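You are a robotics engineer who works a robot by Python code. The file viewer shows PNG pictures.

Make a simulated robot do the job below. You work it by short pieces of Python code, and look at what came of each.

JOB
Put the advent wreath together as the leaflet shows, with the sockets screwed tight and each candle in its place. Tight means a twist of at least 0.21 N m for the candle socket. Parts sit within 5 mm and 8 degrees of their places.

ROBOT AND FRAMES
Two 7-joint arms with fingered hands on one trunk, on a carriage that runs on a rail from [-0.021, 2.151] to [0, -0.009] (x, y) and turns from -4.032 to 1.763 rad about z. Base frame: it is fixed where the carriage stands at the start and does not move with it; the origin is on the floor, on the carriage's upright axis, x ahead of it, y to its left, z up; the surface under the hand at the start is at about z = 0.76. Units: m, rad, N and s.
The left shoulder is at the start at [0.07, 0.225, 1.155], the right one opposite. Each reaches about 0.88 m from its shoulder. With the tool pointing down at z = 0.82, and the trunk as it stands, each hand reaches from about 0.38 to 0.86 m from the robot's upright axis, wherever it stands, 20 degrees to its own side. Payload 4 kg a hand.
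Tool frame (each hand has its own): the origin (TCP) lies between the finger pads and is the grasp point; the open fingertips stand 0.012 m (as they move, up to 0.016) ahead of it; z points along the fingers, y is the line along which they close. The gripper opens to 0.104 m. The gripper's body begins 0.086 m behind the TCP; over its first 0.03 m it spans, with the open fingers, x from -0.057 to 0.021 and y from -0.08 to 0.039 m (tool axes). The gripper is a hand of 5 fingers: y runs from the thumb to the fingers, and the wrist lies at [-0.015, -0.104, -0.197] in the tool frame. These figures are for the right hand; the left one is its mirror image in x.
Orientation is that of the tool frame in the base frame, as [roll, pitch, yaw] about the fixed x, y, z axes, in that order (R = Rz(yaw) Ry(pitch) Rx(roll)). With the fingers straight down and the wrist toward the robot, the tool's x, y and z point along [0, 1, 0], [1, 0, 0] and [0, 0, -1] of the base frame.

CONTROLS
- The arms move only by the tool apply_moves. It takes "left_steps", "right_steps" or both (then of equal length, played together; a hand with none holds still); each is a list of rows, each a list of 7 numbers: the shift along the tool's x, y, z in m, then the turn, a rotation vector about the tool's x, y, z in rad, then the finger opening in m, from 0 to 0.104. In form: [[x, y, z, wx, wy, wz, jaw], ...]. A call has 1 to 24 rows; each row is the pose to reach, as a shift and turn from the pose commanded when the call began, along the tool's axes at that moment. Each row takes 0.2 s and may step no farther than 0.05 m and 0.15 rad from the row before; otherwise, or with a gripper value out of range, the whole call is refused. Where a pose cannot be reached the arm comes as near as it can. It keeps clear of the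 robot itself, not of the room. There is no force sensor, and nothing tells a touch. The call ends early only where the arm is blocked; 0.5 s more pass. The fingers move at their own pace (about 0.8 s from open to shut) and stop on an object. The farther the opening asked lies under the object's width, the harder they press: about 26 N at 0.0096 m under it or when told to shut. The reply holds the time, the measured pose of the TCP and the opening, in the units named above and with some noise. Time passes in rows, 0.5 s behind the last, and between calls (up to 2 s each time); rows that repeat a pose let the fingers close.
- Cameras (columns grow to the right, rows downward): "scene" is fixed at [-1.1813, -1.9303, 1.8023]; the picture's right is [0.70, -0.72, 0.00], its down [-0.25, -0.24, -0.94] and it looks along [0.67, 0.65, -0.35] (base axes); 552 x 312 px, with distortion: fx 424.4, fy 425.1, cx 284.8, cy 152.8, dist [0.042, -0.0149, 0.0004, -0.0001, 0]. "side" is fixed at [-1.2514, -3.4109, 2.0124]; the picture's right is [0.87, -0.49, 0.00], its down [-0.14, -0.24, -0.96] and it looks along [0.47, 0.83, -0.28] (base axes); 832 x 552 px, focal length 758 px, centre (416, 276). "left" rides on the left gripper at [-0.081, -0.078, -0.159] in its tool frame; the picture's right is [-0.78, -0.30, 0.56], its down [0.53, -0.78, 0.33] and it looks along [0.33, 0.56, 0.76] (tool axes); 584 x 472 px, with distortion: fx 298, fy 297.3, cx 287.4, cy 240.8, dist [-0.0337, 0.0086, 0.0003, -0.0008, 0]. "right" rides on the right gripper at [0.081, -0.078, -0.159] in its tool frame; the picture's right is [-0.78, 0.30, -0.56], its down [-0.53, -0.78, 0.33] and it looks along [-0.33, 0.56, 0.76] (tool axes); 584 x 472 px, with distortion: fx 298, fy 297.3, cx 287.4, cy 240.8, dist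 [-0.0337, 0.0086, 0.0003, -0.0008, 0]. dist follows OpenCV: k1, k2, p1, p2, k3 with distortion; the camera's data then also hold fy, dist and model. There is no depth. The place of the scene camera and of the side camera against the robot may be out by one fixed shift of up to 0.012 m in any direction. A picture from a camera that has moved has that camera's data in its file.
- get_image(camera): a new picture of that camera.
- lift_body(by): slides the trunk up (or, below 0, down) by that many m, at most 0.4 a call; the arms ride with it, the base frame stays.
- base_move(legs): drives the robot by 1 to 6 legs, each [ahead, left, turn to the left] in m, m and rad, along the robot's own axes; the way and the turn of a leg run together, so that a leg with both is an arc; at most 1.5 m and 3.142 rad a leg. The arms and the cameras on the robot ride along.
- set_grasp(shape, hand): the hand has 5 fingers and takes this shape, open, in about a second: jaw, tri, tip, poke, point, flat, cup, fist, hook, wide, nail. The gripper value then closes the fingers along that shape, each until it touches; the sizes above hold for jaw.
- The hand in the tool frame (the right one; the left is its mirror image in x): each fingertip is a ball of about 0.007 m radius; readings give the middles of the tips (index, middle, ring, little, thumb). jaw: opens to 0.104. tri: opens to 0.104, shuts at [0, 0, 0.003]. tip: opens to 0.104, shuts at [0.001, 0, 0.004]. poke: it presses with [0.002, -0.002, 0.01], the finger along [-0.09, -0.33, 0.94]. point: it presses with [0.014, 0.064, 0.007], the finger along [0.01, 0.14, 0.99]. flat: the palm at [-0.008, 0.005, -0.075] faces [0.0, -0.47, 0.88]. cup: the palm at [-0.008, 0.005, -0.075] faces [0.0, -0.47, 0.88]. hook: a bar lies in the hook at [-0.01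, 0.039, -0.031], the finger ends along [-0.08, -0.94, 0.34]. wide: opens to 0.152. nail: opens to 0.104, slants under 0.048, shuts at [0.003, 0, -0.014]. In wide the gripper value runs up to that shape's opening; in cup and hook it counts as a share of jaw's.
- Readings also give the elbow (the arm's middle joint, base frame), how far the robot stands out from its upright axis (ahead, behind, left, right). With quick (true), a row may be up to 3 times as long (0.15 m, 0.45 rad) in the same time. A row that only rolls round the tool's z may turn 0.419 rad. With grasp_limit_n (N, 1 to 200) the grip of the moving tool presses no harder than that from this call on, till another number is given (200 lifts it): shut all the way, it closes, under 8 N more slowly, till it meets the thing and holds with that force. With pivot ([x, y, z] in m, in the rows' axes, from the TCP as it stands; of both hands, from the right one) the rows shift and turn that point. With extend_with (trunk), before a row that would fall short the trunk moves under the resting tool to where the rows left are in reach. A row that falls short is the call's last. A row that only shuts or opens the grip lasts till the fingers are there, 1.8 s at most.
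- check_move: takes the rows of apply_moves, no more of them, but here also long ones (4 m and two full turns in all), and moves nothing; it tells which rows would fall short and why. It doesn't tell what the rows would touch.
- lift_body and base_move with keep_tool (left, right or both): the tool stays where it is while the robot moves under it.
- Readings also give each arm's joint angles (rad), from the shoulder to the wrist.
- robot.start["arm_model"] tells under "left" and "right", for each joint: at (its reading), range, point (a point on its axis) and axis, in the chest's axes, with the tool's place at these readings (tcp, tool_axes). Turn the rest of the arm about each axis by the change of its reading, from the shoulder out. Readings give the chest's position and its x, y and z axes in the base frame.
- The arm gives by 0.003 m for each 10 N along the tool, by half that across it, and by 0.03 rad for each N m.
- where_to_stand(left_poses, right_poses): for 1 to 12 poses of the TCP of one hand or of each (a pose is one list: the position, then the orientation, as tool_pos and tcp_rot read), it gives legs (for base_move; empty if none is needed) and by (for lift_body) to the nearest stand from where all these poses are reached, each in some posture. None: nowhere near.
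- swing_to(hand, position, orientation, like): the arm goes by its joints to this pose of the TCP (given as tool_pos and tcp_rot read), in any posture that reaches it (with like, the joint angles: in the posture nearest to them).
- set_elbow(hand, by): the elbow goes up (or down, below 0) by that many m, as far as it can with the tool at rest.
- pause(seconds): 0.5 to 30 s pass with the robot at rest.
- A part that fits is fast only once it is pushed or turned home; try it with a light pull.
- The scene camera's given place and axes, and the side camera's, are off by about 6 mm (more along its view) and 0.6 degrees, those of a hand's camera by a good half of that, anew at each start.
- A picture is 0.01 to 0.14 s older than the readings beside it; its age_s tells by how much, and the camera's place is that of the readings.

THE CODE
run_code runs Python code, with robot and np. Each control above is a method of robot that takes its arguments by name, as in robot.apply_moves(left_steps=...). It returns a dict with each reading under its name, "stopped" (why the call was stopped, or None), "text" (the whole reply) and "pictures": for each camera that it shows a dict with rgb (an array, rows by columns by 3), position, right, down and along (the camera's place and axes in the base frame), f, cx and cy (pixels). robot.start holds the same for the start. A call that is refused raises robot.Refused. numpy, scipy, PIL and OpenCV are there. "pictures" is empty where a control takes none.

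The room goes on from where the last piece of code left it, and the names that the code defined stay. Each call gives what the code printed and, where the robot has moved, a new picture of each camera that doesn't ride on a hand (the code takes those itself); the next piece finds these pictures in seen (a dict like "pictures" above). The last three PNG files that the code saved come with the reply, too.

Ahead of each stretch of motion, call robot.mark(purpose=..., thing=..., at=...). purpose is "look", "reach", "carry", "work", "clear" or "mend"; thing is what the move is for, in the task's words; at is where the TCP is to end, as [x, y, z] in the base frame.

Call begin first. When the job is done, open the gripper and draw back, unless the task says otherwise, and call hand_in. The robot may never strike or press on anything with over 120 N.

Request:
begin()

```text
The code runs in /workdir/runs/start0.
time_s: 0.0
left_tool_pos: [0.6168, 0.1001, 1.0934]
left_tcp_rot: [-3.141, 0.0, 1.571]
left_finger_gap: 0.1035
left_shape: jaw
left_fingertips: [[-0.0062, 0.0585, 0.0033], [0.0114, 0.0593, 0.0039], [0.0281, 0.0595, -0.0004], [0.0431, 0.0568, -0.0187], [0.0003, -0.0592, 0.0008]]
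left_joint angles: [1.19, 0.197, -0.552, 1.658, 0.475, -2.011, 0.625]
left_elbow: [0.3875, 0.2817, 1.0484]
right_tool_pos: [0.5253, -0.337, 1.113]
right_tcp_rot: [3.142, -0.001, 1.572]
right_finger_gap: 0.1038
right_shape: jaw
right_fingertips: [[0.0064, 0.0576, 0.0021], [-0.0114, 0.0583, 0.0041], [-0.0286, 0.0594, -0.0003], [-0.0428, 0.0562, -0.0194], [-0.0003, -0.0595, 0.0018]]
right_joint angles: [-0.267, 2.162, 0.41, 1.948, 1.731, -0.911, 0.703]
right_elbow: [0.138, -0.5044, 1.3396]
trunk travel left (down, up): [-0.65, 0.29]
robot x, y, heading: [-0.0023, -0.0004, 0.001]
stands out: [0.693, 0.228, 2.372, 0.583]
chest position: [0.0003, -0.0002, 1.1551]
chest axes: [[1.0, 0.0, 0.0], [0.0, 1.0, 0.0], [0.0, 0.0, 1.0]]
at 0 s; pictures: scene, side
```

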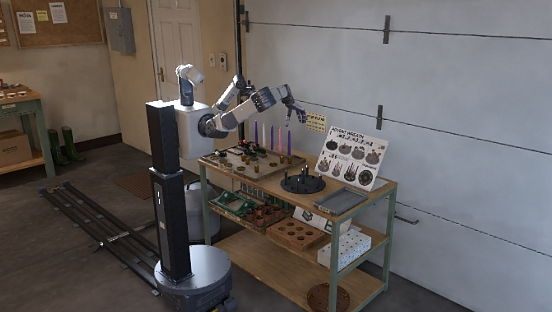

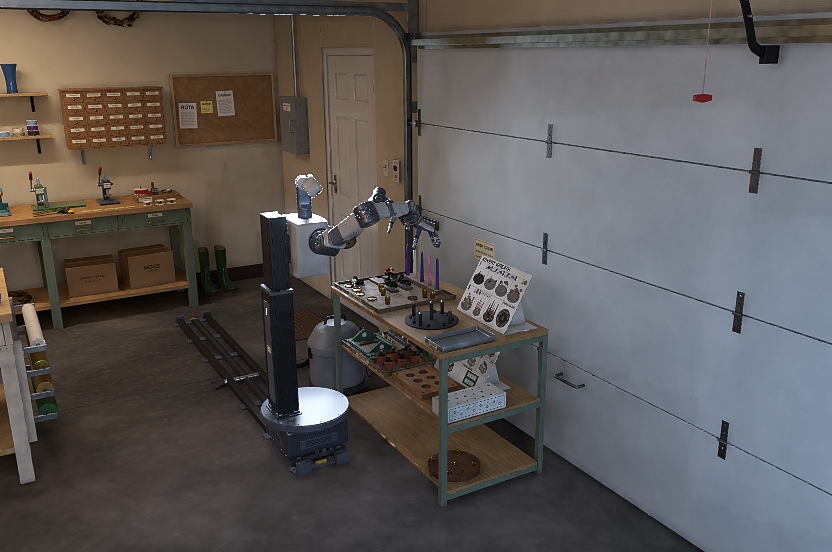

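```python
import numpy as np, cv2
from PIL import Image
print(robot.start.keys())
P={}
for c in ['left','right','scene','side']:
    r=robot.get_image(camera=c)
    P[c]=r['pictures'][c]
    print(c,{k:v for k,v in P[c].items() if k!='rgb'})
def save(img,name,s=1,crop=None):
    a=img
    if crop: a=a[crop[1]:crop[3],crop[0]:crop[2]]
    if s!=1: a=cv2.resize(a,None,fx=s,fy=s,interpolation=cv2.INTER_CUBIC)
    Image.fromarray(a).save(name)
save(P['left']['rgb'],'l.png',2)
save(P['right']['rgb'],'r.png',2)
save(P['side']['rgb'],'s.png',4,(320,230,560,380))
print(robot.start['arm_model'])
```

```text
dict_keys(['stopped', 'text', 'time_s', 'left_tool_pos', 'left_tcp_rot', 'left_finger_gap', 'left_shape', 'left_fingertips', 'left_joint angles', 'left_elbow', 'right_tool_pos', 'right_tcp_rot', 'right_finger_gap', 'right_shape', 'right_fingertips', 'right_joint angles', 'right_elbow', 'trunk travel left (down, up)', 'robot x, y, heading', 'stands out', 'chest position', 'chest axes', 'pictures', 'arm_model'])
left {'position': array([0.538 , 0.0189, 1.2505]), 'right': array([-0.2956, -0.7764, -0.5565]), 'down': array([-0.778 ,  0.5338, -0.3315]), 'along': array([ 0.5544,  0.335 , -0.7618]), 'f': 298.0, 'cx': 287.4, 'cy': 240.8, 'fy': 297.3, 'dist': array([-0.0337,  0.0086,  0.0003, -0.0008,  0.    ]), 'model': 'radial', 'age_s': 0.026}
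right {'position': array([ 0.4477, -0.2576,  1.2706]), 'right': array([ 0.2978, -0.7753,  0.557 ]), 'down': array([-0.7772, -0.5356, -0.3301]), 'along': array([ 0.5543, -0.3346, -0.7621]), 'f': 298.0, 'cx': 287.4, 'cy': 240.8, 'fy': 297.3, 'dist': array([-0.0337,  0.0086,  0.0003, -0.0008,  0.    ]), 'model': 'radial', 'age_s': 0.021}
scene {'position': array([-1.1813, -1.9303,  1.8023]), 'right': array([ 0.6961, -0.7179,  0.    ]), 'down': array([-0.2487, -0.2411, -0.9381]), 'along': array([ 0.6735,  0.653 , -0.3464]), 'f': 424.4, 'cx': 284.8, 'cy': 152.8, 'fy': 425.1, 'dist': array([ 0.042 , -0.0149,  0.0004, -0.0001,  0.    ]), 'model': 'radial', 'age_s': 0.074}
side {'position': array([-1.2514, -3.4109,  2.0124]), 'right': array([ 0.8691, -0.4947,  0.    ]), 'down': array([-0.1382, -0.2428, -0.9602]), 'along': array([ 0.475 ,  0.8345, -0.2793]), 'f': 758.3, 'cx': 416.0, 'cy': 276.0, 'age_s': 0.112}
{'left': {'at': [1.18979, 0.19705, -0.55205, 1.65806, 0.47473, -2.0101, 0.625], 'range': [[-1.15192, 2.96706], [-0.40143, 2.56563], [-2.56563, 2.56563], [0.03491, 2.51327], [-2.86234, 2.86234], [-2.00713, 2.00713], [-3.00197, 3.00197]], 'point': [[0.07, 0.155, 0.0], [0.07, 0.225, 0.0], [0.1628, 0.245, -0.0372], [0.3877, 0.2813, -0.1089], [0.4405, 0.2301, -0.0349], [0.5125, 0.1149, 0.135], [0.5456, 0.1149, 0.0911]], 'axis': [[0.0, -1.0, 0.0], [0.3719, 0.0, 0.9283], [-0.9103, -0.1958, 0.3647], [-0.0403, -0.8349, -0.5489], [-0.3311, 0.5294, -0.7811], [-0.4667, -0.8113, -0.3521], [-0.6014, -0.0007, 0.7989]], 'slides': [False, False, False, False, False, False, False], 'tcp': [0.6169, 0.1, -0.0623], 'tool_axes': [[-0.0009, 1.0, 0.0003], [1.0, 0.0009, -0.0005], [-0.0005, 0.0003, -1.0]]}, 'right': {'at': [-0.26669, 2.16316, 0.40945, 1.94709, 1.73119, -0.91159, 0.7025], 'range': [[-1.15192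, 2.96706], [-0.40143, 2.56563], [-2.56563, 2.56563], [0.03491, 2.51327], [-2.86234, 2.86234], [-2.00713, 2.00713], [-3.00197, 3.00197]], 'point': [[0.07, -0.155, 0.0], [0.07, -0.225, 0.0], [0.085, -0.3096, 0.0549], [0.1394, -0.5027, 0.1846], [0.2363, -0.4641, 0.1823], [0.4213, -0.3527, 0.1548], [0.4543, -0.3527, 0.1108]], 'axis': [[0.0, -1.0, 0.0], [-0.9646, 0.0, 0.2636], [0.1471, -0.8297, 0.5385], [-0.1834, 0.5121, 0.8391], [0.8499, 0.5116, -0.1264], [0.517, -0.7629, 0.3883], [0.6013, 0.0009, -0.799]], 'slides': [False, False, False, False, False, False, False], 'tcp': [0.5256, -0.3376, -0.0426], 'tool_axes': [[-0.001, 1.0, 0.0003], [1.0, 0.001, -0.0006], [-0.0006, 0.0003, -1.0]]}}
at 0 s; pictures: l.png, r.png, s.png
```

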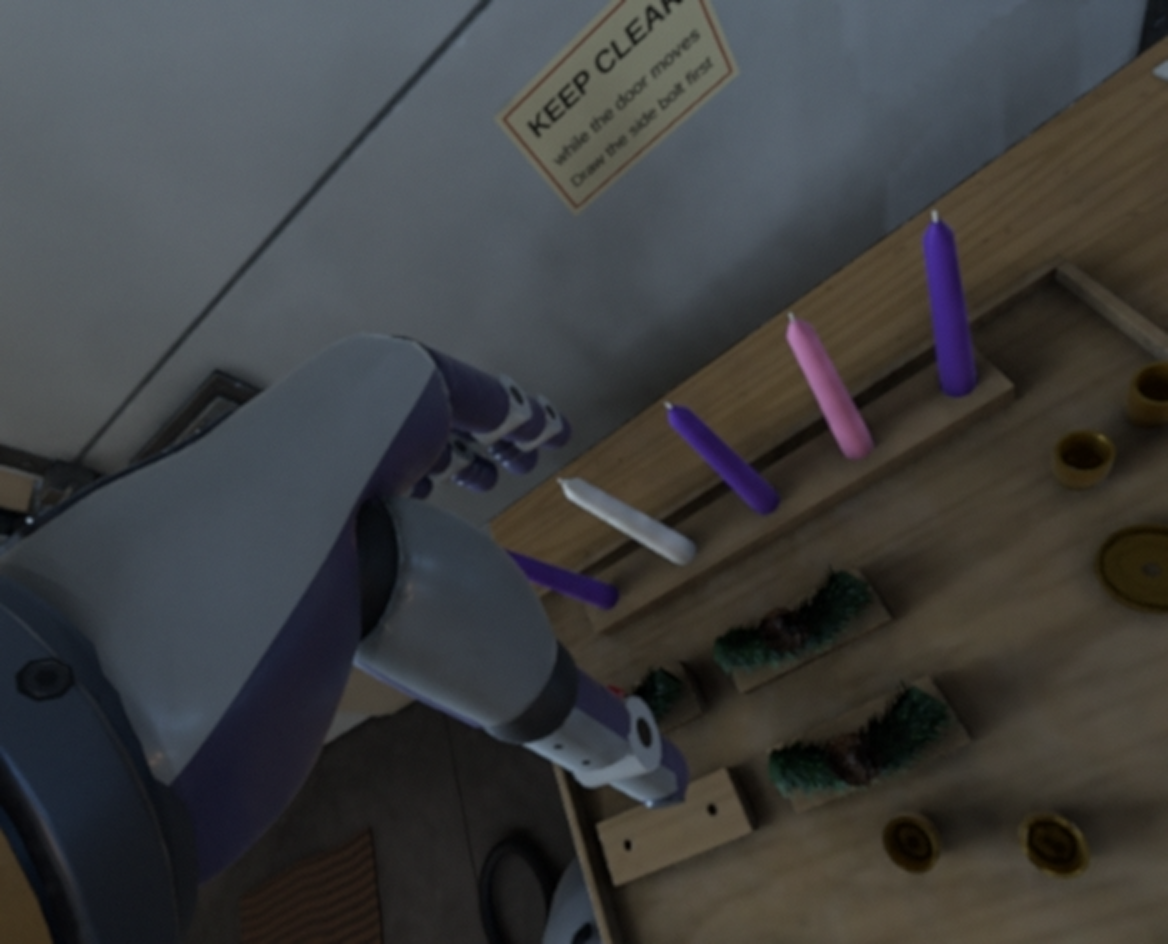

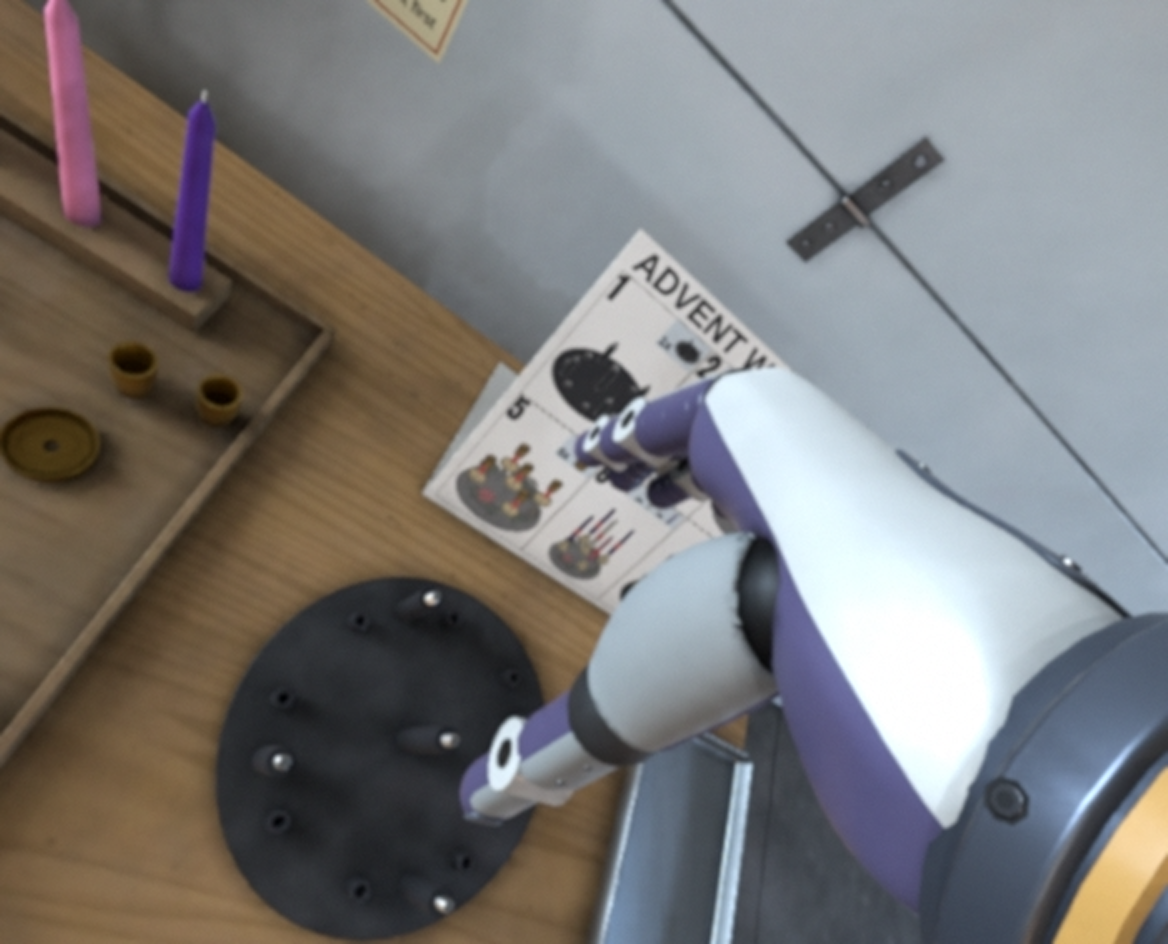

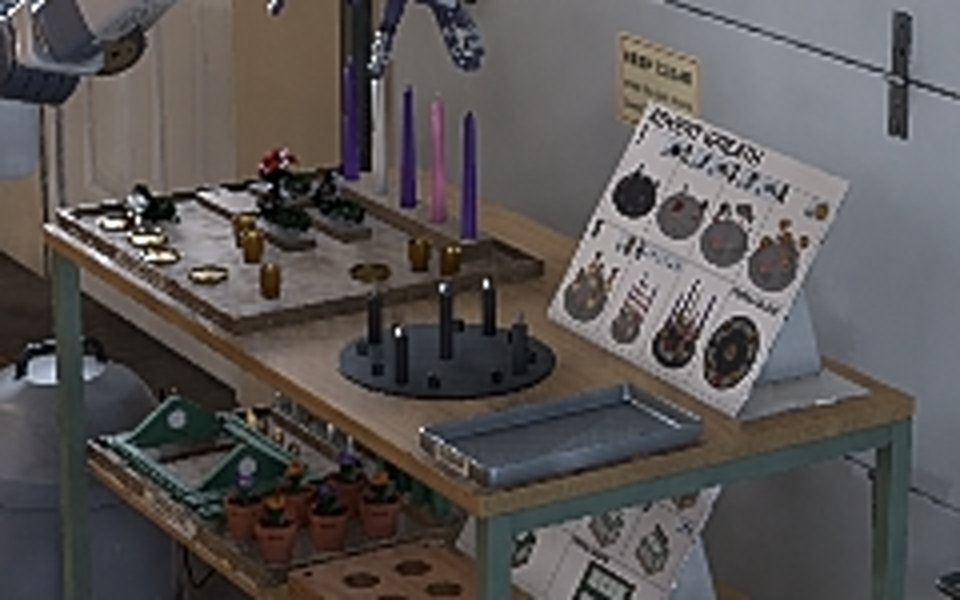

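```python
from scipy.spatial.transform import Rotation as Rot
def avg(c,n=6):
    ims=[];
    for i in range(n):
        p=robot.get_image(camera=c)['pictures'][c]; ims.append(p['rgb'].astype(np.float32))
    p=dict(p); p['rgb']=np.clip(np.mean(ims,0),0,255).astype(np.uint8); return p
def Kd(p):
    K=np.array([[p['f'],0,p['cx']],[0,p.get('fy',p['f']),p['cy']],[0,0,1.]]); d=np.array(p.get('dist',np.zeros(5)),float); return K,d
def Rc(p):
    R=np.array([p['right'],p['down'],p['along']],float)
    u,s,vt=np.linalg.svd(R); return u@vt
def ray(p,uv):
    K,d=Kd(p); n=cv2.undistortPoints(np.array([[uv]],float),K,d)[0,0]
    v=Rc(p).T@np.array([n[0],n[1],1.]); return np.array(p['position'],float),v/np.linalg.norm(v)
def onz(p,uv,z):
    o,v=ray(p,uv); return o+v*(z-o[2])/v[2]
def proj(p,X):
    K,d=Kd(p); X=np.atleast_2d(np.array(X,float)); Xc=(X-p['position'])@Rc(p).T
    return cv2.projectPoints(Xc,np.zeros(3),np.zeros(3),K,d)[0][:,0]
def tri(obs):
    A=np.zeros((3,3));b=np.zeros(3);rs=[]
    for p,uv in obs:
        o,v=ray(p,uv);M=np.eye(3)-np.outer(v,v);A+=M;b+=M@o;rs.append((o,M))
    X=np.linalg.solve(A,b); return X,[round(float(np.linalg.norm(M@(X-o))),4) for o,M in rs]
np.set_printoptions(precision=4,suppress=True,linewidth=160)
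S0={c:avg(c,8) for c in ['left','right','scene','side']}
save(S0['scene']['rgb'],'a.png',6,(190,105,400,225))
save(S0['side']['rgb'],'b.png',10,(450,250,540,340))
save(S0['side']['rgb'],'c.png',8,(325,240,475,340))
print(robot.get_image(camera='left')['text'])
```

```text
taken
at 0 s; pictures: a.png, b.png, c.png
```

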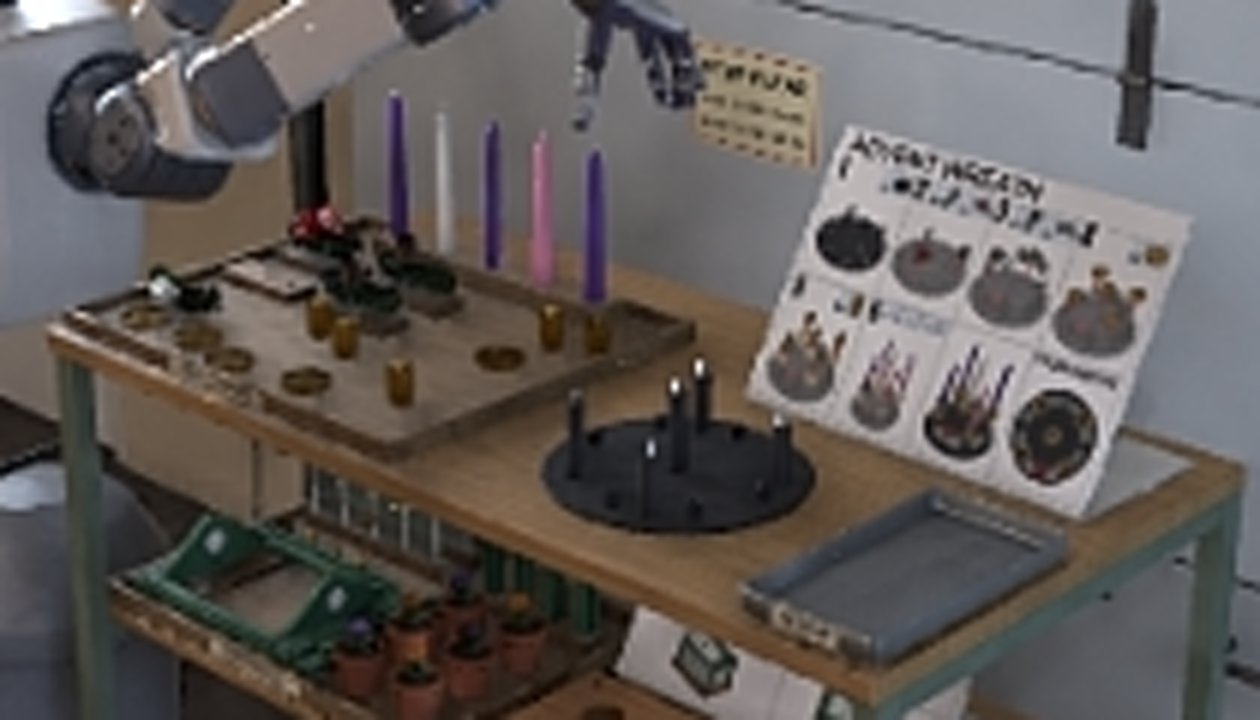

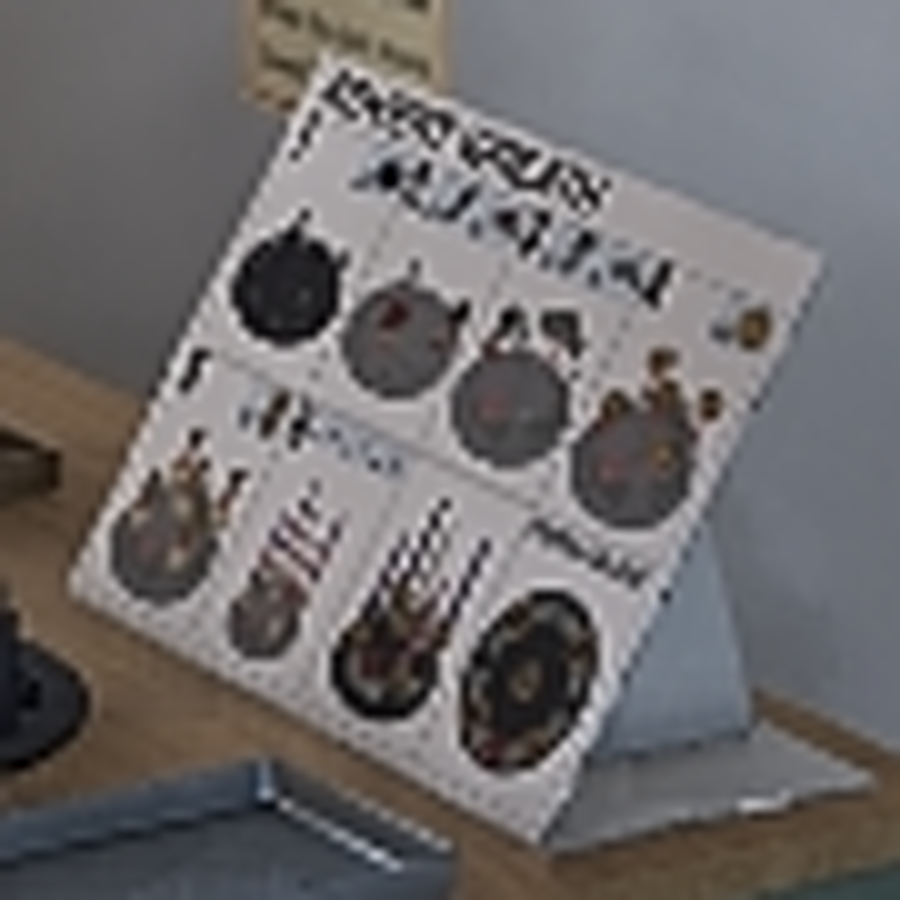

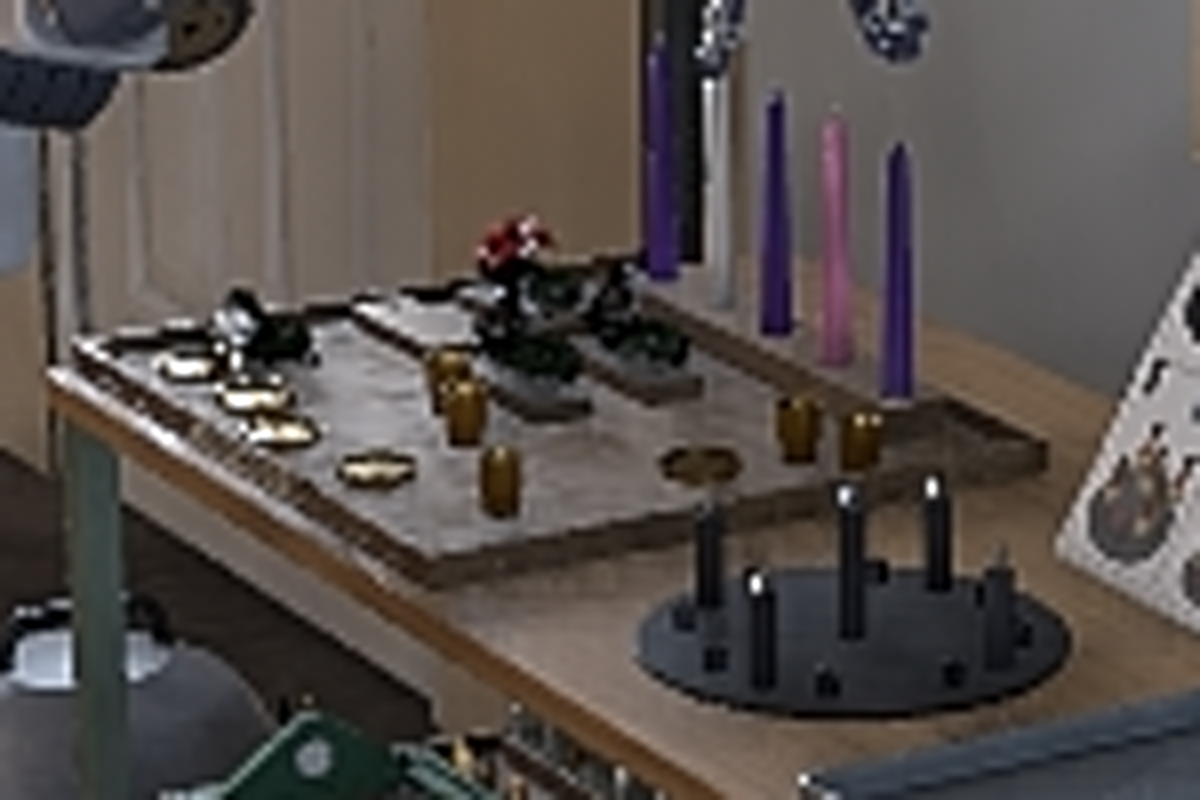

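```python
def cc(xy,s,o=(0,0)): return (o[0]+(xy[0]+.5)/s-.5,o[1]+(xy[1]+.5)/s-.5)
sc=lambda x,y:(S0['scene'],cc((x,y),6,(190,105)))
sb=lambda x,y:(S0['side'],cc((x,y),10,(450,250)))
sd=lambda x,y:(S0['side'],cc((x,y),8,(325,240)))
rr=lambda x,y:(S0['right'],cc((x,y),2))
ll=lambda x,y:(S0['left'],cc((x,y),2))
print('TL',tri([sc(850,125),sb(330,47),rr(640,229)]))
print('TR',tri([sc(1193,217),sb(826,257)]))
print('BR',tri([sc(1081,516),sb(541,846)]))
print('BL',tri([sc(746,397),sb(70,590),rr(423,492)]))
print('centre post',tri([sc(675,384),sd(847,492),rr(449,739)]))
print('far-left post',tri([sc(700,366),sd(933,486),rr(431,597)]))
print('near-left post',tri([sc(574,392),sd(706,497),rr(281,761)]))
print('near right post',tri([sc(650,447),sd(756,581),rr(442,903)]))
print('far right post',tri([sc(780,420),sd(1001,555)]))
print('candle1 tip',tri([sc(596,147),sd(900,140),rr(204,93),ll(935,214)]), tri([rr(204,93),ll(935,214)]))
print('candle1 base',tri([rr(186,280),ll(958,385)]))
print('plate',tri([rr(51,445),ll(1152,569)]))
print('cup',tri([rr(133,358),ll(1084,449)]))
print('tray corner',tri([rr(328,331),ll(1063,265)]))
for nm,uv in dict(c2=(792,316),c3=(669,405),c4=(562,481)).items(): print(nm,onz(S0['left'],cc(uv,2),0.95))
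for nm,uv in dict(s1=(790,635),s2=(850,762),h1=(712,809),h2=(628,845),cupa=(912,842),cupb=(1054,843)).items(): print(nm,onz(S0['left'],cc(uv,2),0.79))
for nm,xy in dict(p1=(145,318),p2=(198,337),p3=(230,360),p4=(307,381),p5=(499,357),cupc=(400,400),sprig=(180,296),bow=(318,240)).items(): print(nm,onz(*sc(*xy),0.77))
```

```text
TL (array([ 0.8731, -0.3454,  1.0324]), [0.0025, 0.0152, 0.0177])
TR (array([ 0.8735, -0.7583,  1.0345]), [0.005, 0.005])
BR (array([ 0.7254, -0.7535,  0.7716]), [0.0048, 0.0048])
BL (array([ 0.7172, -0.3433,  0.7728]), [0.002, 0.0148, 0.0145])
centre post (array([ 0.5178, -0.4213,  0.8698]), [0.0027, 0.0125, 0.0116])
far-left post (array([ 0.6069, -0.3746,  0.8467]), [0.0011, 0.0126, 0.0134])
near-left post (array([ 0.4697, -0.3334,  0.8511]), [0.0034, 0.0119, 0.0106])
near right post (array([ 0.4293, -0.469 ,  0.8452]), [0.002, 0.0098, 0.0103])
far right post (array([ 0.5908, -0.4957,  0.8377]), [0.0082, 0.0082])
candle1 tip (array([ 0.7506, -0.0923,  0.9812]), [0.0027, 0.0154, 0.0135, 0.0048]) (array([ 0.7399, -0.0893,  0.9806]), [0.0041, 0.0041])
candle1 base (array([ 0.7409, -0.0893,  0.8001]), [0.0035, 0.0035])
plate (array([ 0.5839, -0.1027,  0.782 ]), [0.0036, 0.0036])
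cup (array([ 0.6531, -0.1107,  0.8196]), [0.0044, 0.0044])
tray corner (array([ 0.7802, -0.1921,  0.7955]), [0.0036, 0.0036])
c2 [ 0.7671 -0.0155  0.95  ]
c3 [0.7649 0.0723 0.95  ]
c4 [0.7637 0.1599 0.95  ]
s1 [0.6458 0.1029 0.79  ]
s2 [0.5555 0.1073 0.79  ]
h1 [0.5608 0.2122 0.79  ]
h2 [0.5596 0.2884 0.79  ]
cupa [0.5034 0.0963 0.79  ]
cupb [0.4816 0.0273 0.79  ]
p1 [0.4219 0.2977 0.77  ]
p2 [0.4268 0.2076 0.77  ]
p3 [0.4083 0.1281 0.77  ]
p4 [0.4275 0.022  0.77  ]
p5 [ 0.6179 -0.0758  0.77  ]
cupc [ 0.4612 -0.088   0.77  ]
sprig [0.4936 0.3264 0.77  ]
bow [0.7341 0.3624 0.77  ]
at 0 s; pictures: none, as the robot has not moved
```

```python
from scipy.optimize import minimize, least_squares
def Rm(rpy): return Rot.from_euler('xyz',rpy).as_matrix()
def rpy(R): return Rot.from_matrix(R).as_euler('xyz')
def RV(v): return Rot.from_rotvec(v).as_matrix()
def Rz(a): return RV([0,0,a])
def rv(R): return Rot.from_matrix(R).as_rotvec()
R0=np.array([[0,1,0],[1,0,0],[0,0,-1.]]).T
st=robot.start
def meas(r,h): return np.array(r[h+'_tool_pos'],float),Rm(r[h+'_tcp_rot'])
cmd={h:list(meas(st,h))+[0.104] for h in ['left','right']}
last=st
CAM={}
for h in ['left','right']:
    p,R=meas(st,h); CAM[h]=(R.T@(S0[h]['position']-p), Rc(S0[h])@R)
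    print(h,CAM[h])
r=robot.get_image(camera='right'); print(r.keys())
def vcam(h,p,R):
    d={k:S0[h][k] for k in ['f','fy','cx','cy','dist']}
    d['position']=p+R@CAM[h][0]; M=CAM[h][1]@R.T; d['right'],d['down'],d['along']=M; return d
mask=np.zeros((472,584),np.uint8)
cv2.fillPoly(mask,[np.array([(280,215),(355,183),(395,180),(584,300),(584,472),(455,472),(385,350),(245,418),(226,400),(290,335),(305,290),(345,262),(300,245)],np.int32)],1)
free=np.pad(1-mask,1); dt=cv2.distanceTransform(free,cv2.DIST_L2,5)[1:-1,1:-1]-cv2.distanceTransform(1-free,cv2.DIST_L2,5)[1:-1,1:-1]
from scipy.ndimage import map_coordinates
LF=np.array([[0.868,-0.345,1.032],[0.868,-0.76,1.032],[0.715,-0.76,0.77],[0.715,-0.345,0.77]])
g=np.array([(LF[0]*(1-a)+LF[1]*a)*(1-b)+(LF[3]*(1-a)+LF[2]*a)*b for a in np.linspace(0,1,9) for b in np.linspace(0.0,0.95,7)])
def cost(x):
    p=x[:3];R=RV(x[3:])@R0;c=vcam('right',p,R);uv=proj(c,g)
    u=np.clip(uv[:,0],0,583);v=np.clip(uv[:,1],0,471)
    m=map_coordinates(dt,[v,u],order=1)-np.hypot(u-uv[:,0],v-uv[:,1])
    G=uv.reshape(9,7,2); sx=np.linalg.norm(np.diff(G,axis=0),axis=2).min()/51.9; sy=np.linalg.norm(np.diff(G,axis=1),axis=2).min()/48
    return -min(sx,sy)+0.01*np.sum(np.maximum(0,6-m))+0.08*np.sum(x[3:]**2)+20*max(0,0.98-p[2])+20*max(0,p[0]-0.66)
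best=[]
rng=np.random.default_rng(0)
for i in range(14):
    x0=np.r_[0.55+rng.normal()*.04,-0.7+rng.normal()*.05,1.05,rng.normal(size=3)*.3]
    o=minimize(cost,x0,method='Nelder-Mead',options=dict(maxfev=1500,initial_simplex=x0+np.vstack([np.zeros(6),np.diag([.05,.05,.05,.2,.2,.2])]))); best.append((o.fun,o.x))
best.sort(key=lambda t:t[0])
for b in best[:6]: print(b)
```

```text
left (array([-0.0812, -0.0789, -0.1571]), array([[-0.7764, -0.2954,  0.5567],
       [ 0.5339, -0.7777,  0.3319],
       [ 0.3349,  0.555 ,  0.7615]]))
right (array([ 0.0797, -0.0776, -0.1575]), array([[-0.7751,  0.2966, -0.5579],
       [-0.5351, -0.7777,  0.3299],
       [-0.336 ,  0.5542,  0.7615]]))
dict_keys(['stopped', 'text', 'taken', 'pictures'])
(np.float64(-0.6467692342303135), array([ 0.66  , -0.6992,  1.1218, -0.3822, -0.3716,  0.6973]))
(np.float64(-0.6281491389339111), array([ 0.6333, -0.7244,  1.1377, -0.1688, -0.3282,  0.5559]))
(np.float64(-0.6178457603570204), array([ 0.66  , -0.7298,  1.1366, -0.094 , -0.2913,  0.561 ]))
(np.float64(-0.6015815483206501), array([ 0.5247, -0.7947,  1.0094,  0.2879, -0.4222,  0.1677]))
(np.float64(-0.6003070615231906), array([ 0.5771, -0.7892,  1.0243,  0.3381, -0.2934,  0.1529]))
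(np.float64(-0.5996471441356254), array([ 0.5462, -0.7743,  1.0192,  0.4085, -0.3976,  0.0592]))
at 0 s; pictures: none, as the robot has not moved
```

```python
def seg(a,b,vs=0.04,ws=0.13,n=None,ease=True,rotv=None):
    # a,b: (p,R,jaw); returns list of poses (excl. a)
    dp=np.array(b[0])-a[0]; w=rv(b[1]@a[1].T) if rotv is None else np.array(rotv)
    k=1.3 if ease else 1
    if n is None: n=max(1,int(np.ceil(k*max(np.linalg.norm(dp)/vs,np.linalg.norm(w)/ws)-1e-6)))
    out=[]
    for i in range(1,n+1):
        t=i/n; s=(0.4*t+0.6*(3*t*t-2*t**3)) if ease else t
        out.append([a[0]+dp*s,RV(w*s)@a[1],a[2]+(b[2]-a[2])*t])
    return out
def rows(h,poses,base=None):
    p0,Rr,_=base or cmd[h]; out=[];prev=np.zeros(3)
    for p,R,j in poses:
        w=rv(Rr.T@R); a=np.linalg.norm(w)
        if a>1e-6:
            c=[w*(1+2*np.pi*k/a) for k in (-2,-1,0,1,2)]; w=min(c,key=lambda v:np.linalg.norm(v-prev))
        prev=w
        out.append([float(v) for v in np.r_[Rr.T@(p-p0),w,np.clip(j,0,0.104)]])
    return out
def report(r,hs=('left','right')):
    for h in hs:
        p,R=meas(r,h)
        print(h,'pos',p,'err mm',np.round((p-cmd[h][0])*1000,1),'rot err',np.round(rv(R@cmd[h][1].T),3),'gap',r[h+'_finger_gap'],'q',r[h+'_joint angles'])
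    if r.get('stopped'): print('STOPPED',r['stopped'],r['text'])
def play(L=None,Rr=None,quiet=False,**kw):
    global last
    D={h:list(x) for h,x in (('left',L),('right',Rr)) if x}
    n=max(len(x) for x in D.values())
    for h in D: D[h]+= [D[h][-1]]*(n-len(D[h]))
    for i in range(0,n,24):
        a={h+'_steps':rows(h,D[h][i:i+24]) for h in D}
        r=robot.apply_moves(**a,**kw); last=r
        for h in D: cmd[h]=[np.array(x) if k<2 else x for k,x in enumerate(D[h][i:i+24][-1])]
        if r['stopped']:
            report(r,D.keys())
            for h in D: cmd[h][0],cmd[h][1]=meas(r,h)
            return r
    if not quiet: report(r,D.keys())
    return r
def check(h,poses):
    step=max(1,int(np.ceil(len(poses)/24))); ps=poses[::-1][::step][::-1]
    r=robot.check_move(**{h+'_steps':rows(h,ps)}); print(r['text']); return r
A=[np.array([0.545,-0.775,1.02]),RV([0.35,-0.40,0.12])@R0,0.104]
B=[np.array([0.6333,-0.7244,1.1377]),RV([-0.1688,-0.3282,0.5559])@R0,0.104]
ims=[]
for X in (A,B):
    check('right',seg(cmd['right'],X))
    im=S0['right']['rgb'].copy(); c=vcam('right',X[0],X[1]); cv2.polylines(im,[proj(c,LF).astype(np.int32)],True,(255,0,0),2); ims.append(im); print(c['position'])
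save(np.hstack(ims),'a.png')
```

```text
right hand would fall short: row 13, 14, 15 (row 13: the arm is stretched; short by 0.015 m and 0.017 rad; no clear posture reaches the last pose from here; with extend_with the robot looks for a place from which the rows are in reach)
right fingertips at the last pose, as now bent (base frame): [[0.598, -0.766, 1.042], [0.603, -0.782, 1.036], [0.604, -0.799, 1.035], [0.598, -0.82, 1.046], [0.492, -0.778, 0.994]]
[ 0.4028 -0.7603  1.1493]
right hand would fall short: row 12, 13, 14 (row 12: joint 1, 5 at its end (1 is at the shoulder); short by 0.014 m and 0.017 rad; no clear posture reaches the last pose from here; it does with the tool turned by [-0.419, -0.279, -0.14] rad about the base axes; with extend_with the robot looks for a place from which the rows are in reach)
right fingertips at the last pose, as now bent (base frame): [[0.678, -0.689, 1.148], [0.687, -0.702, 1.152], [0.694, -0.716, 1.159], [0.693, -0.729, 1.18], [0.587, -0.757, 1.12]]
[ 0.4773 -0.6889  1.2453]
at 0 s; pictures: scene, side, a.png
```

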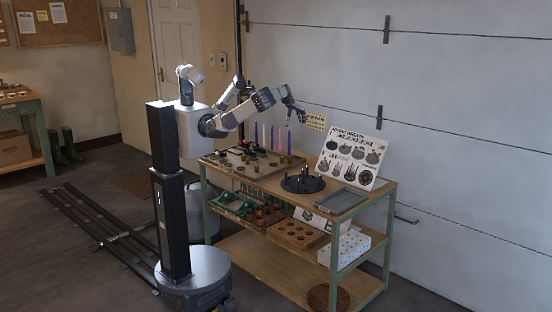

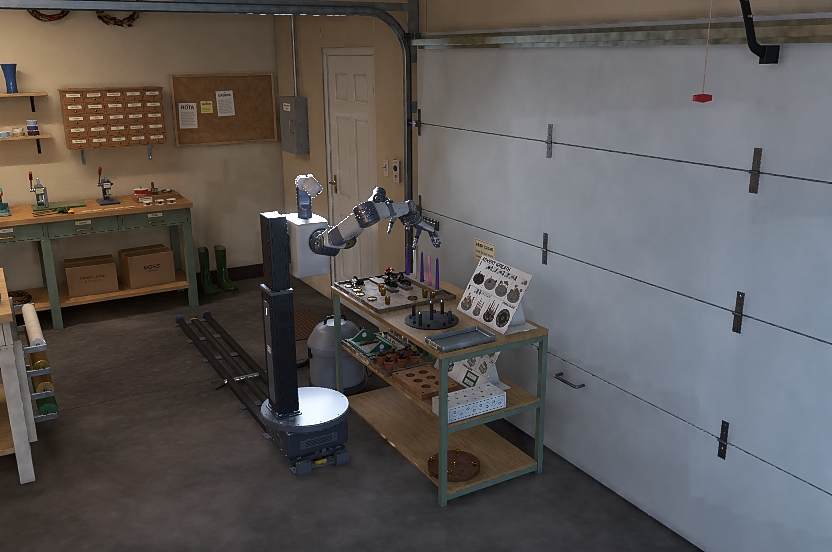

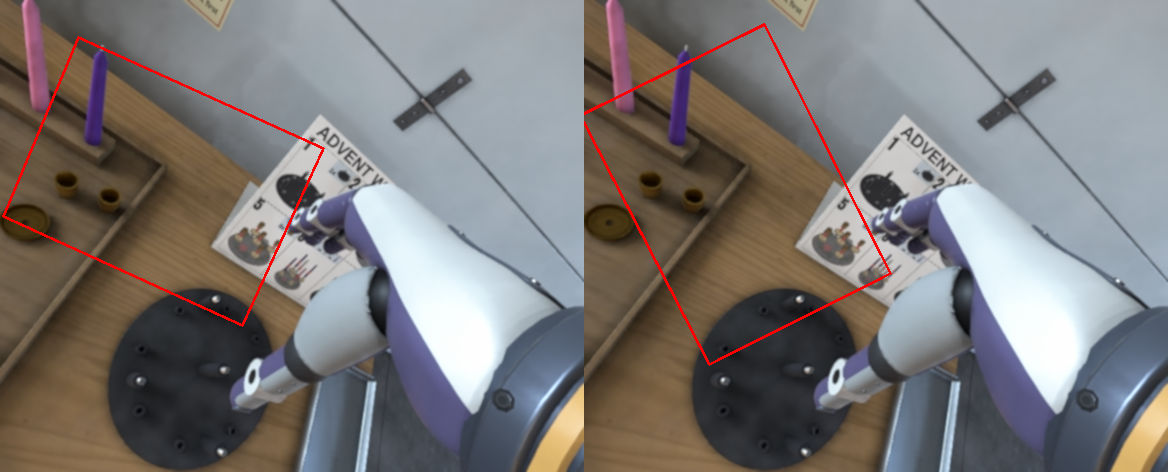

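```python
AM={h:{k:np.array(v) for k,v in st['arm_model'][h].items()} for h in ['left','right']}
def rod(a,t):
    Kx=np.array([[0,-a[2],a[1]],[a[2],0,-a[0]],[-a[1],a[0],0]]); return np.eye(3)+np.sin(t)*Kx+(1-np.cos(t))*Kx@Kx
for h in AM: AM[h]['axis']=AM[h]['axis']/np.linalg.norm(AM[h]['axis'],axis=1)[:,None]
def fk(h,q,chest=None):
    m=AM[h];R=np.eye(3);t=np.zeros(3);pts=[];axs=[]
    if chest is not None: t=np.array(chest[0],float);R=np.array(chest[1],float)
    for i in range(7):
        pts.append(R@m['point'][i]+t);axs.append(R@m['axis'][i])
        Ri=rod(m['axis'][i],q[i]-m['at'][i]); t=t+R@(m['point'][i]-Ri@m['point'][i]); R=R@Ri
    return R@m['tcp']+t,R@m['tool_axes'].T,np.array(pts),np.array(axs)
def chest_of(r): return (np.array(r['chest position']),np.array(r['chest axes']).T)
def ik(h,p,R,q0,chest,it=60,marg=0.04,center=0.0):
    q=np.array(q0,float);lo=AM[h]['range'][:,0]+marg;hi=AM[h]['range'][:,1]-marg;mid=(lo+hi)/2;sp=(hi-lo)/2
    for k in range(it):
        pp,RR,pts,axs=fk(h,q,chest); e=np.r_[p-pp,0.3*rv(R@RR.T)]
        if np.linalg.norm(e)<2e-4 and k>(8 if center else 0): break
        J=np.vstack([np.cross(axs,pp-pts).T,0.3*axs.T]); free=np.ones(7)
        for _ in range(3):
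            Jf=J*free; Ji=Jf.T@np.linalg.inv(Jf@Jf.T+1e-4*np.eye(6)); dq=Ji@e
            if center: dq+=(np.eye(7)-Ji@Jf)@(-center*((q-mid)/sp)**5*free)
            bad=((q<=lo+1e-9)&(dq<0))|((q>=hi-1e-9)&(dq>0))
            if not (bad&(free>0)).any(): break
            free[bad]=0
        n=np.abs(dq).max(); q=np.clip(q+dq*min(1,0.3/max(n,1e-9)),lo,hi)
    pp,RR,pts,axs=fk(h,q,chest)
    return q,np.linalg.norm(p-pp)+0.3*np.linalg.norm(rv(R@RR.T))
CH=chest_of(st)
print(fk('right',st['right_joint angles'],CH)[:2])
def cost2(q,head=0):
    ch=(CH[0],Rz(head))
    p,R,pts,_=fk('right',q,ch)
    lo=AM['right']['range'][:,0]+.15;hi=AM['right']['range'][:,1]-.15
    return cost(np.r_[p,rv(R@R0.T)])+5*np.sum(np.maximum(0,lo-q)+np.maximum(0,q-hi))+0.01*np.sum((q-q0)**2)+3*max(0,0.45-q[3])
q0=np.array(st['right_joint angles'])
res=[]
for X in (A,B,[np.array([0.5,-0.7,1.0]),RV([0,-.4,.4])@R0]):
    q,e=ik('right',X[0],X[1],q0,CH)
    for rep in range(2):
        o=minimize(cost2,q,method='Nelder-Mead',options=dict(maxfev=2500,initial_simplex=q+np.vstack([np.zeros(7),np.eye(7)*.15]))); q=o.x
    p,R,_,_=fk('right',o.x,CH); res.append([p,R,0.104]); print(o.fun,o.x,p,rv(R@R0.T))
ims=[]
for X in res:
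    check('right',seg(cmd['right'],X))
    im=S0['right']['rgb'].copy(); c=vcam('right',X[0],X[1]); cv2.polylines(im,[proj(c,LF).astype(np.int32)],True,(255,0,0),2); ims.append(im); print(c['position'])
save(np.hstack(ims),'a.png')
```

```text
(array([ 0.5258, -0.3374,  1.1123]), array([[-0.0016,  1.    , -0.0004],
       [ 1.    ,  0.0016,  0.0018],
       [ 0.0018, -0.0004, -1.    ]]))
-0.4476264829336972 [ 1.2771  1.2236 -0.1226  0.4811  1.3838 -1.4985 -1.129 ] [ 0.4999 -0.763   1.0868] [ 0.0337 -0.3843  0.2216]
-0.5119215375174171 [-1.0016  2.2103  0.9531  0.4539  2.4886 -1.1682 -1.4085] [ 0.6585 -0.6375  1.1731] [-0.3637 -0.2903  0.638 ]
-0.4678759762482444 [ 0.4516  1.4253  0.2229  0.9032  1.7893 -1.3056 -0.8924] [ 0.474  -0.7433  1.099 ] [-0.0027 -0.3821  0.1718]
every row is in reach
right fingertips at the last pose, as now bent (base frame): [[0.552, -0.745, 1.105], [0.557, -0.762, 1.105], [0.56, -0.779, 1.109], [0.554, -0.795, 1.126], [0.448, -0.776, 1.063]]
[ 0.3543 -0.7132  1.2028]
every row is in reach
right fingertips at the last pose, as now bent (base frame): [[0.701, -0.598, 1.176], [0.711, -0.61, 1.183], [0.719, -0.622, 1.193], [0.718, -0.63, 1.216], [0.614, -0.675, 1.162]]
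[ 0.4988 -0.5889  1.2697]
every row is in reach
right fingertips at the last pose, as now bent (base frame): [[0.527, -0.728, 1.117], [0.531, -0.745, 1.117], [0.533, -0.762, 1.122], [0.526, -0.777, 1.139], [0.421, -0.754, 1.075]]
[ 0.3314 -0.6825  1.2137]
at 0 s; pictures: scene, side, a.png
```

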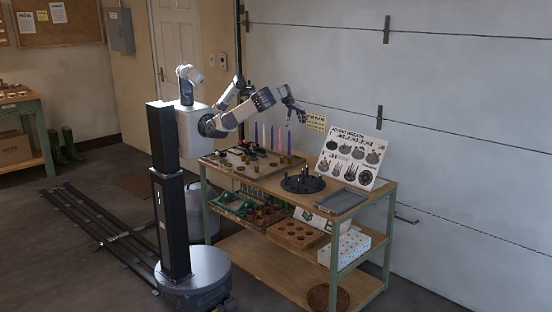

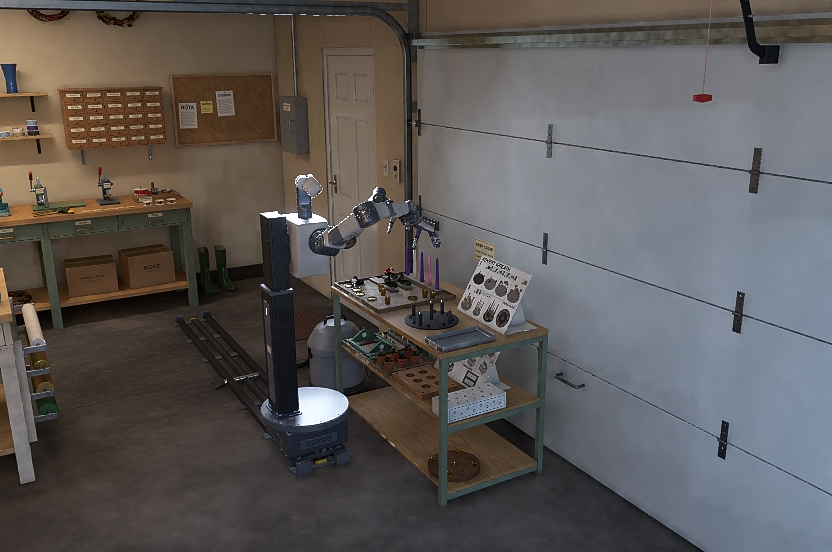

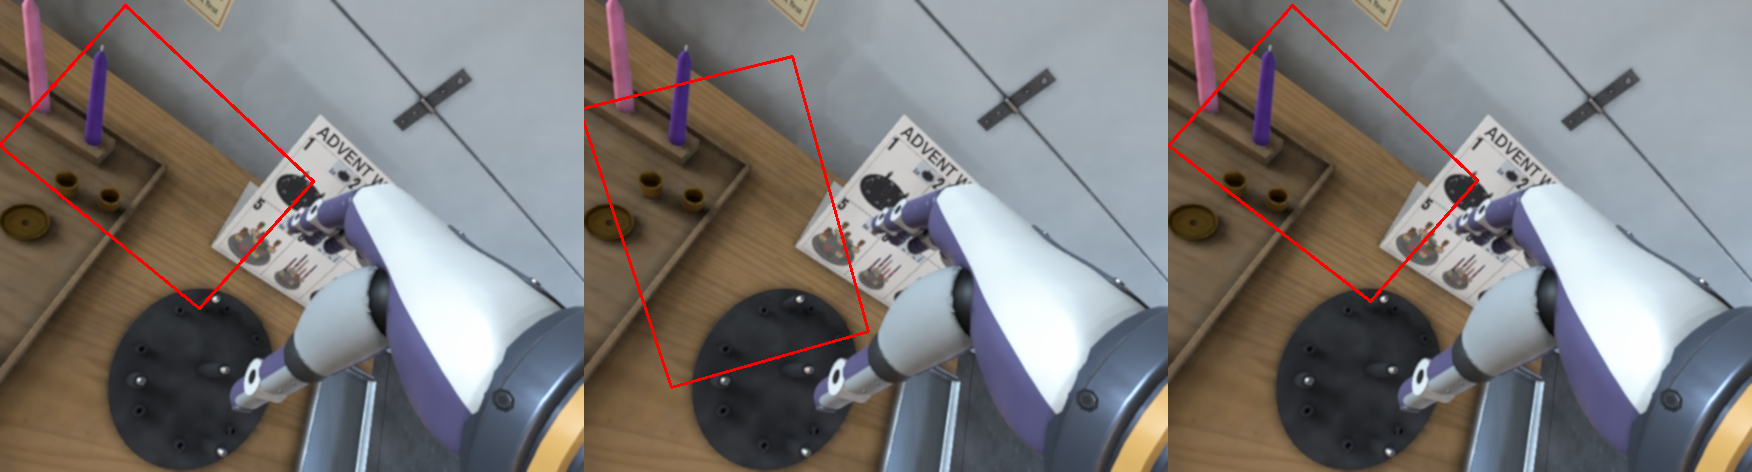

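```python
X=res[1]
robot.mark(purpose='look',thing='leaflet',at=[float(v) for v in X[0]])
r=play(Rr=seg(cmd['right'],X))
V={}
def snap(h,name,n=8):
    p=avg(h,n); p['hand']=h; p['tcp']=meas(last,h); p['cmd']=[np.array(cmd[h][0]),np.array(cmd[h][1])]; p['tips']=np.array(last[h+'_fingertips']); V[name]=p; return p
p=snap('right','leaf',12)
save(p['rgb'],'a.png',2)
print(r['text'])
```

```text
right pos [ 0.6595 -0.6371  1.1717] err mm [ 1.   0.4 -1.4] rot err [ 0.004 -0.003 -0.003] gap 0.1038 q [-1.011, 2.218, 0.946, 0.438, 2.508, -1.168, -1.414]
time_s: 2.8
left_tool_pos: [0.6169, 0.1001, 1.0934]
left_tcp_rot: [-3.141, 0.0, 1.573]
left_finger_gap: 0.1035
left_shape: jaw
left_fingertips: [[-0.0062, 0.0585, 0.0033], [0.0114, 0.0593, 0.0039], [0.0281, 0.0595, -0.0004], [0.0431, 0.0568, -0.0187], [0.0003, -0.0592, 0.0008]]
left_joint angles: [1.19, 0.197, -0.552, 1.658, 0.475, -2.011, 0.625]
left_elbow: [0.3875, 0.2817, 1.0484]
right_tool_pos: [0.6595, -0.6371, 1.1717]
right_tcp_rot: [2.97, 0.426, 2.179]
right_finger_gap: 0.1038
right_shape: jaw
right_fingertips: [[0.0064, 0.0576, 0.0021], [-0.0114, 0.0583, 0.0041], [-0.0286, 0.0594, -0.0003], [-0.0428, 0.0562, -0.0194], [-0.0003, -0.0595, 0.0018]]
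right_joint angles: [-1.011, 2.218, 0.946, 0.438, 2.508, -1.168, -1.414]
right_elbow: [0.2591, -0.4873, 1.2611]
right joints allow a turn about the tool's z of: [0.873, 0.0]
trunk travel left (down, up): [-0.65, 0.29]
robot x, y, heading: [-0.0023, -0.0004, 0.001]
stands out: [0.732, 0.228, 2.372, 0.725]
chest position: [0.0003, -0.0002, 1.1551]
chest axes: [[1.0, 0.0, 0.0], [0.0, 1.0, 0.0], [0.0, 0.0, 1.0]]
at 3 s; pictures: scene, side, a.png
```

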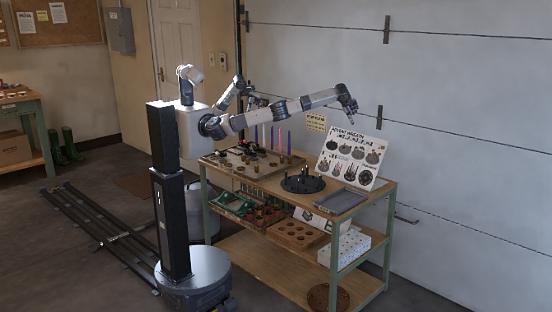

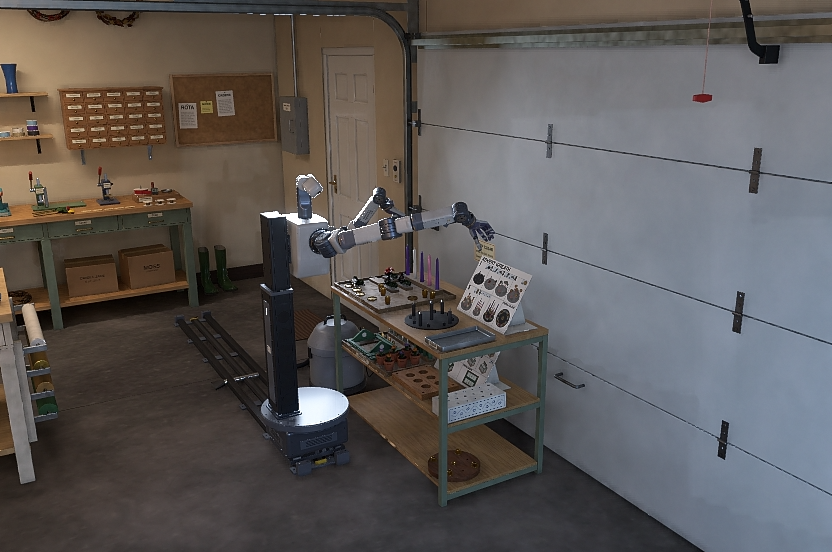

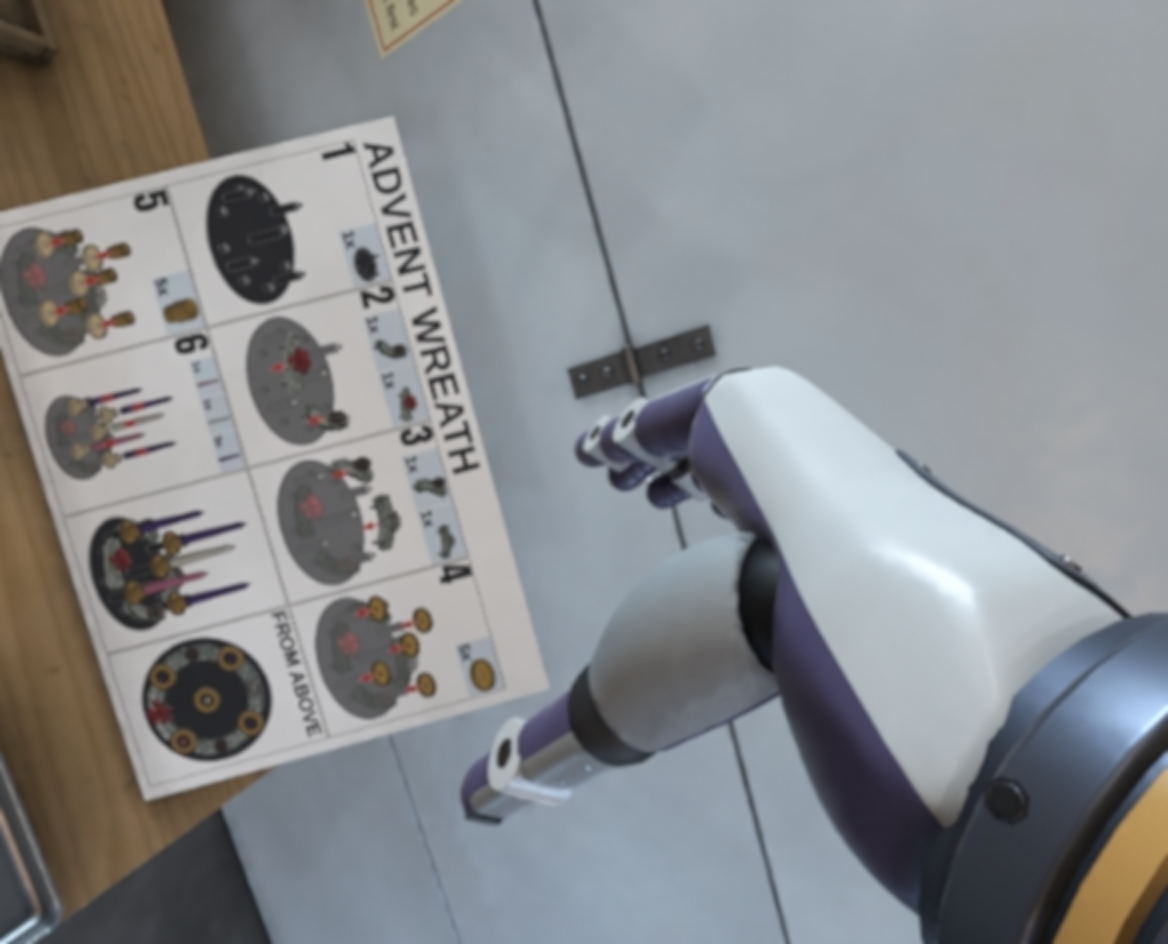

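```python
def avgf(c,n):
    return np.mean([robot.get_image(camera=c)['pictures'][c]['rgb'].astype(np.float32) for i in range(n)],0)
F=avgf('right',30)
def deconv(im,sig=1.0,it=30):
    x=(np.clip(im,1,255)/255.)**1.0; e=x.copy()
    for i in range(it):
        e*=cv2.GaussianBlur(x/(cv2.GaussianBlur(e,(0,0),sig)+1e-6),(0,0),sig)
    return np.clip(e*255,0,255)
def warp_plane(p,img,O,U,Vv,w,h):
    xs,ys=np.meshgrid((np.arange(w)+.5)/w,(np.arange(h)+.5)/h)
    X=O+xs[...,None]*U+ys[...,None]*Vv
    Xc=(X-p['position'])@Rc(p).T; n=Xc[...,:2]/Xc[...,2:]; K,d=Kd(p); r2=(n**2).sum(-1); x=n[...,0];y=n[...,1]
    f=1+d[0]*r2+d[1]*r2*r2
    u=K[0,0]*(x*f+2*d[2]*x*y+d[3]*(r2+2*x*x))+K[0,2]; v=K[1,1]*(y*f+d[2]*(r2+2*y*y)+2*d[3]*x*y)+K[1,2]
    return np.clip(cv2.remap(img.astype(np.float32),u.astype(np.float32),v.astype(np.float32),cv2.INTER_LANCZOS4),0,255).astype(np.uint8)
p=V['leaf']
TL=tri([(p,cc((394,116),2)),rr(640,229)]); print(TL)
nrm=np.array([-0.866,0,0.5]); 
def onplane(p,uv,P0,n):
    o,v=ray(p,uv); return o+v*((P0-o)@n)/(v@n)
TLp=TL[0];TRp=onplane(p,cc((549,689),2),TLp,nrm);BRp=onplane(p,cc((146,800),2),TLp,nrm);print(TRp,BRp)
W=warp_plane(p,deconv(F,1.0,25),TLp,TRp-TLp,BRp-TRp,2400,1740)
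W=np.clip((W/255.)**0.8*300,0,255).astype(np.uint8)
save(W,'a.png',0.6); save(W[150:950],'b.png',0.8); save(W[900:],'c.png',0.8)
```

```text
(array([ 0.8595, -0.3426,  1.02  ]), [0.0001, 0.0001])
[ 0.8563 -0.7701  1.0145] [ 0.702  -0.767   0.7473]
at 3 s; pictures: a.png, b.png, c.png
```

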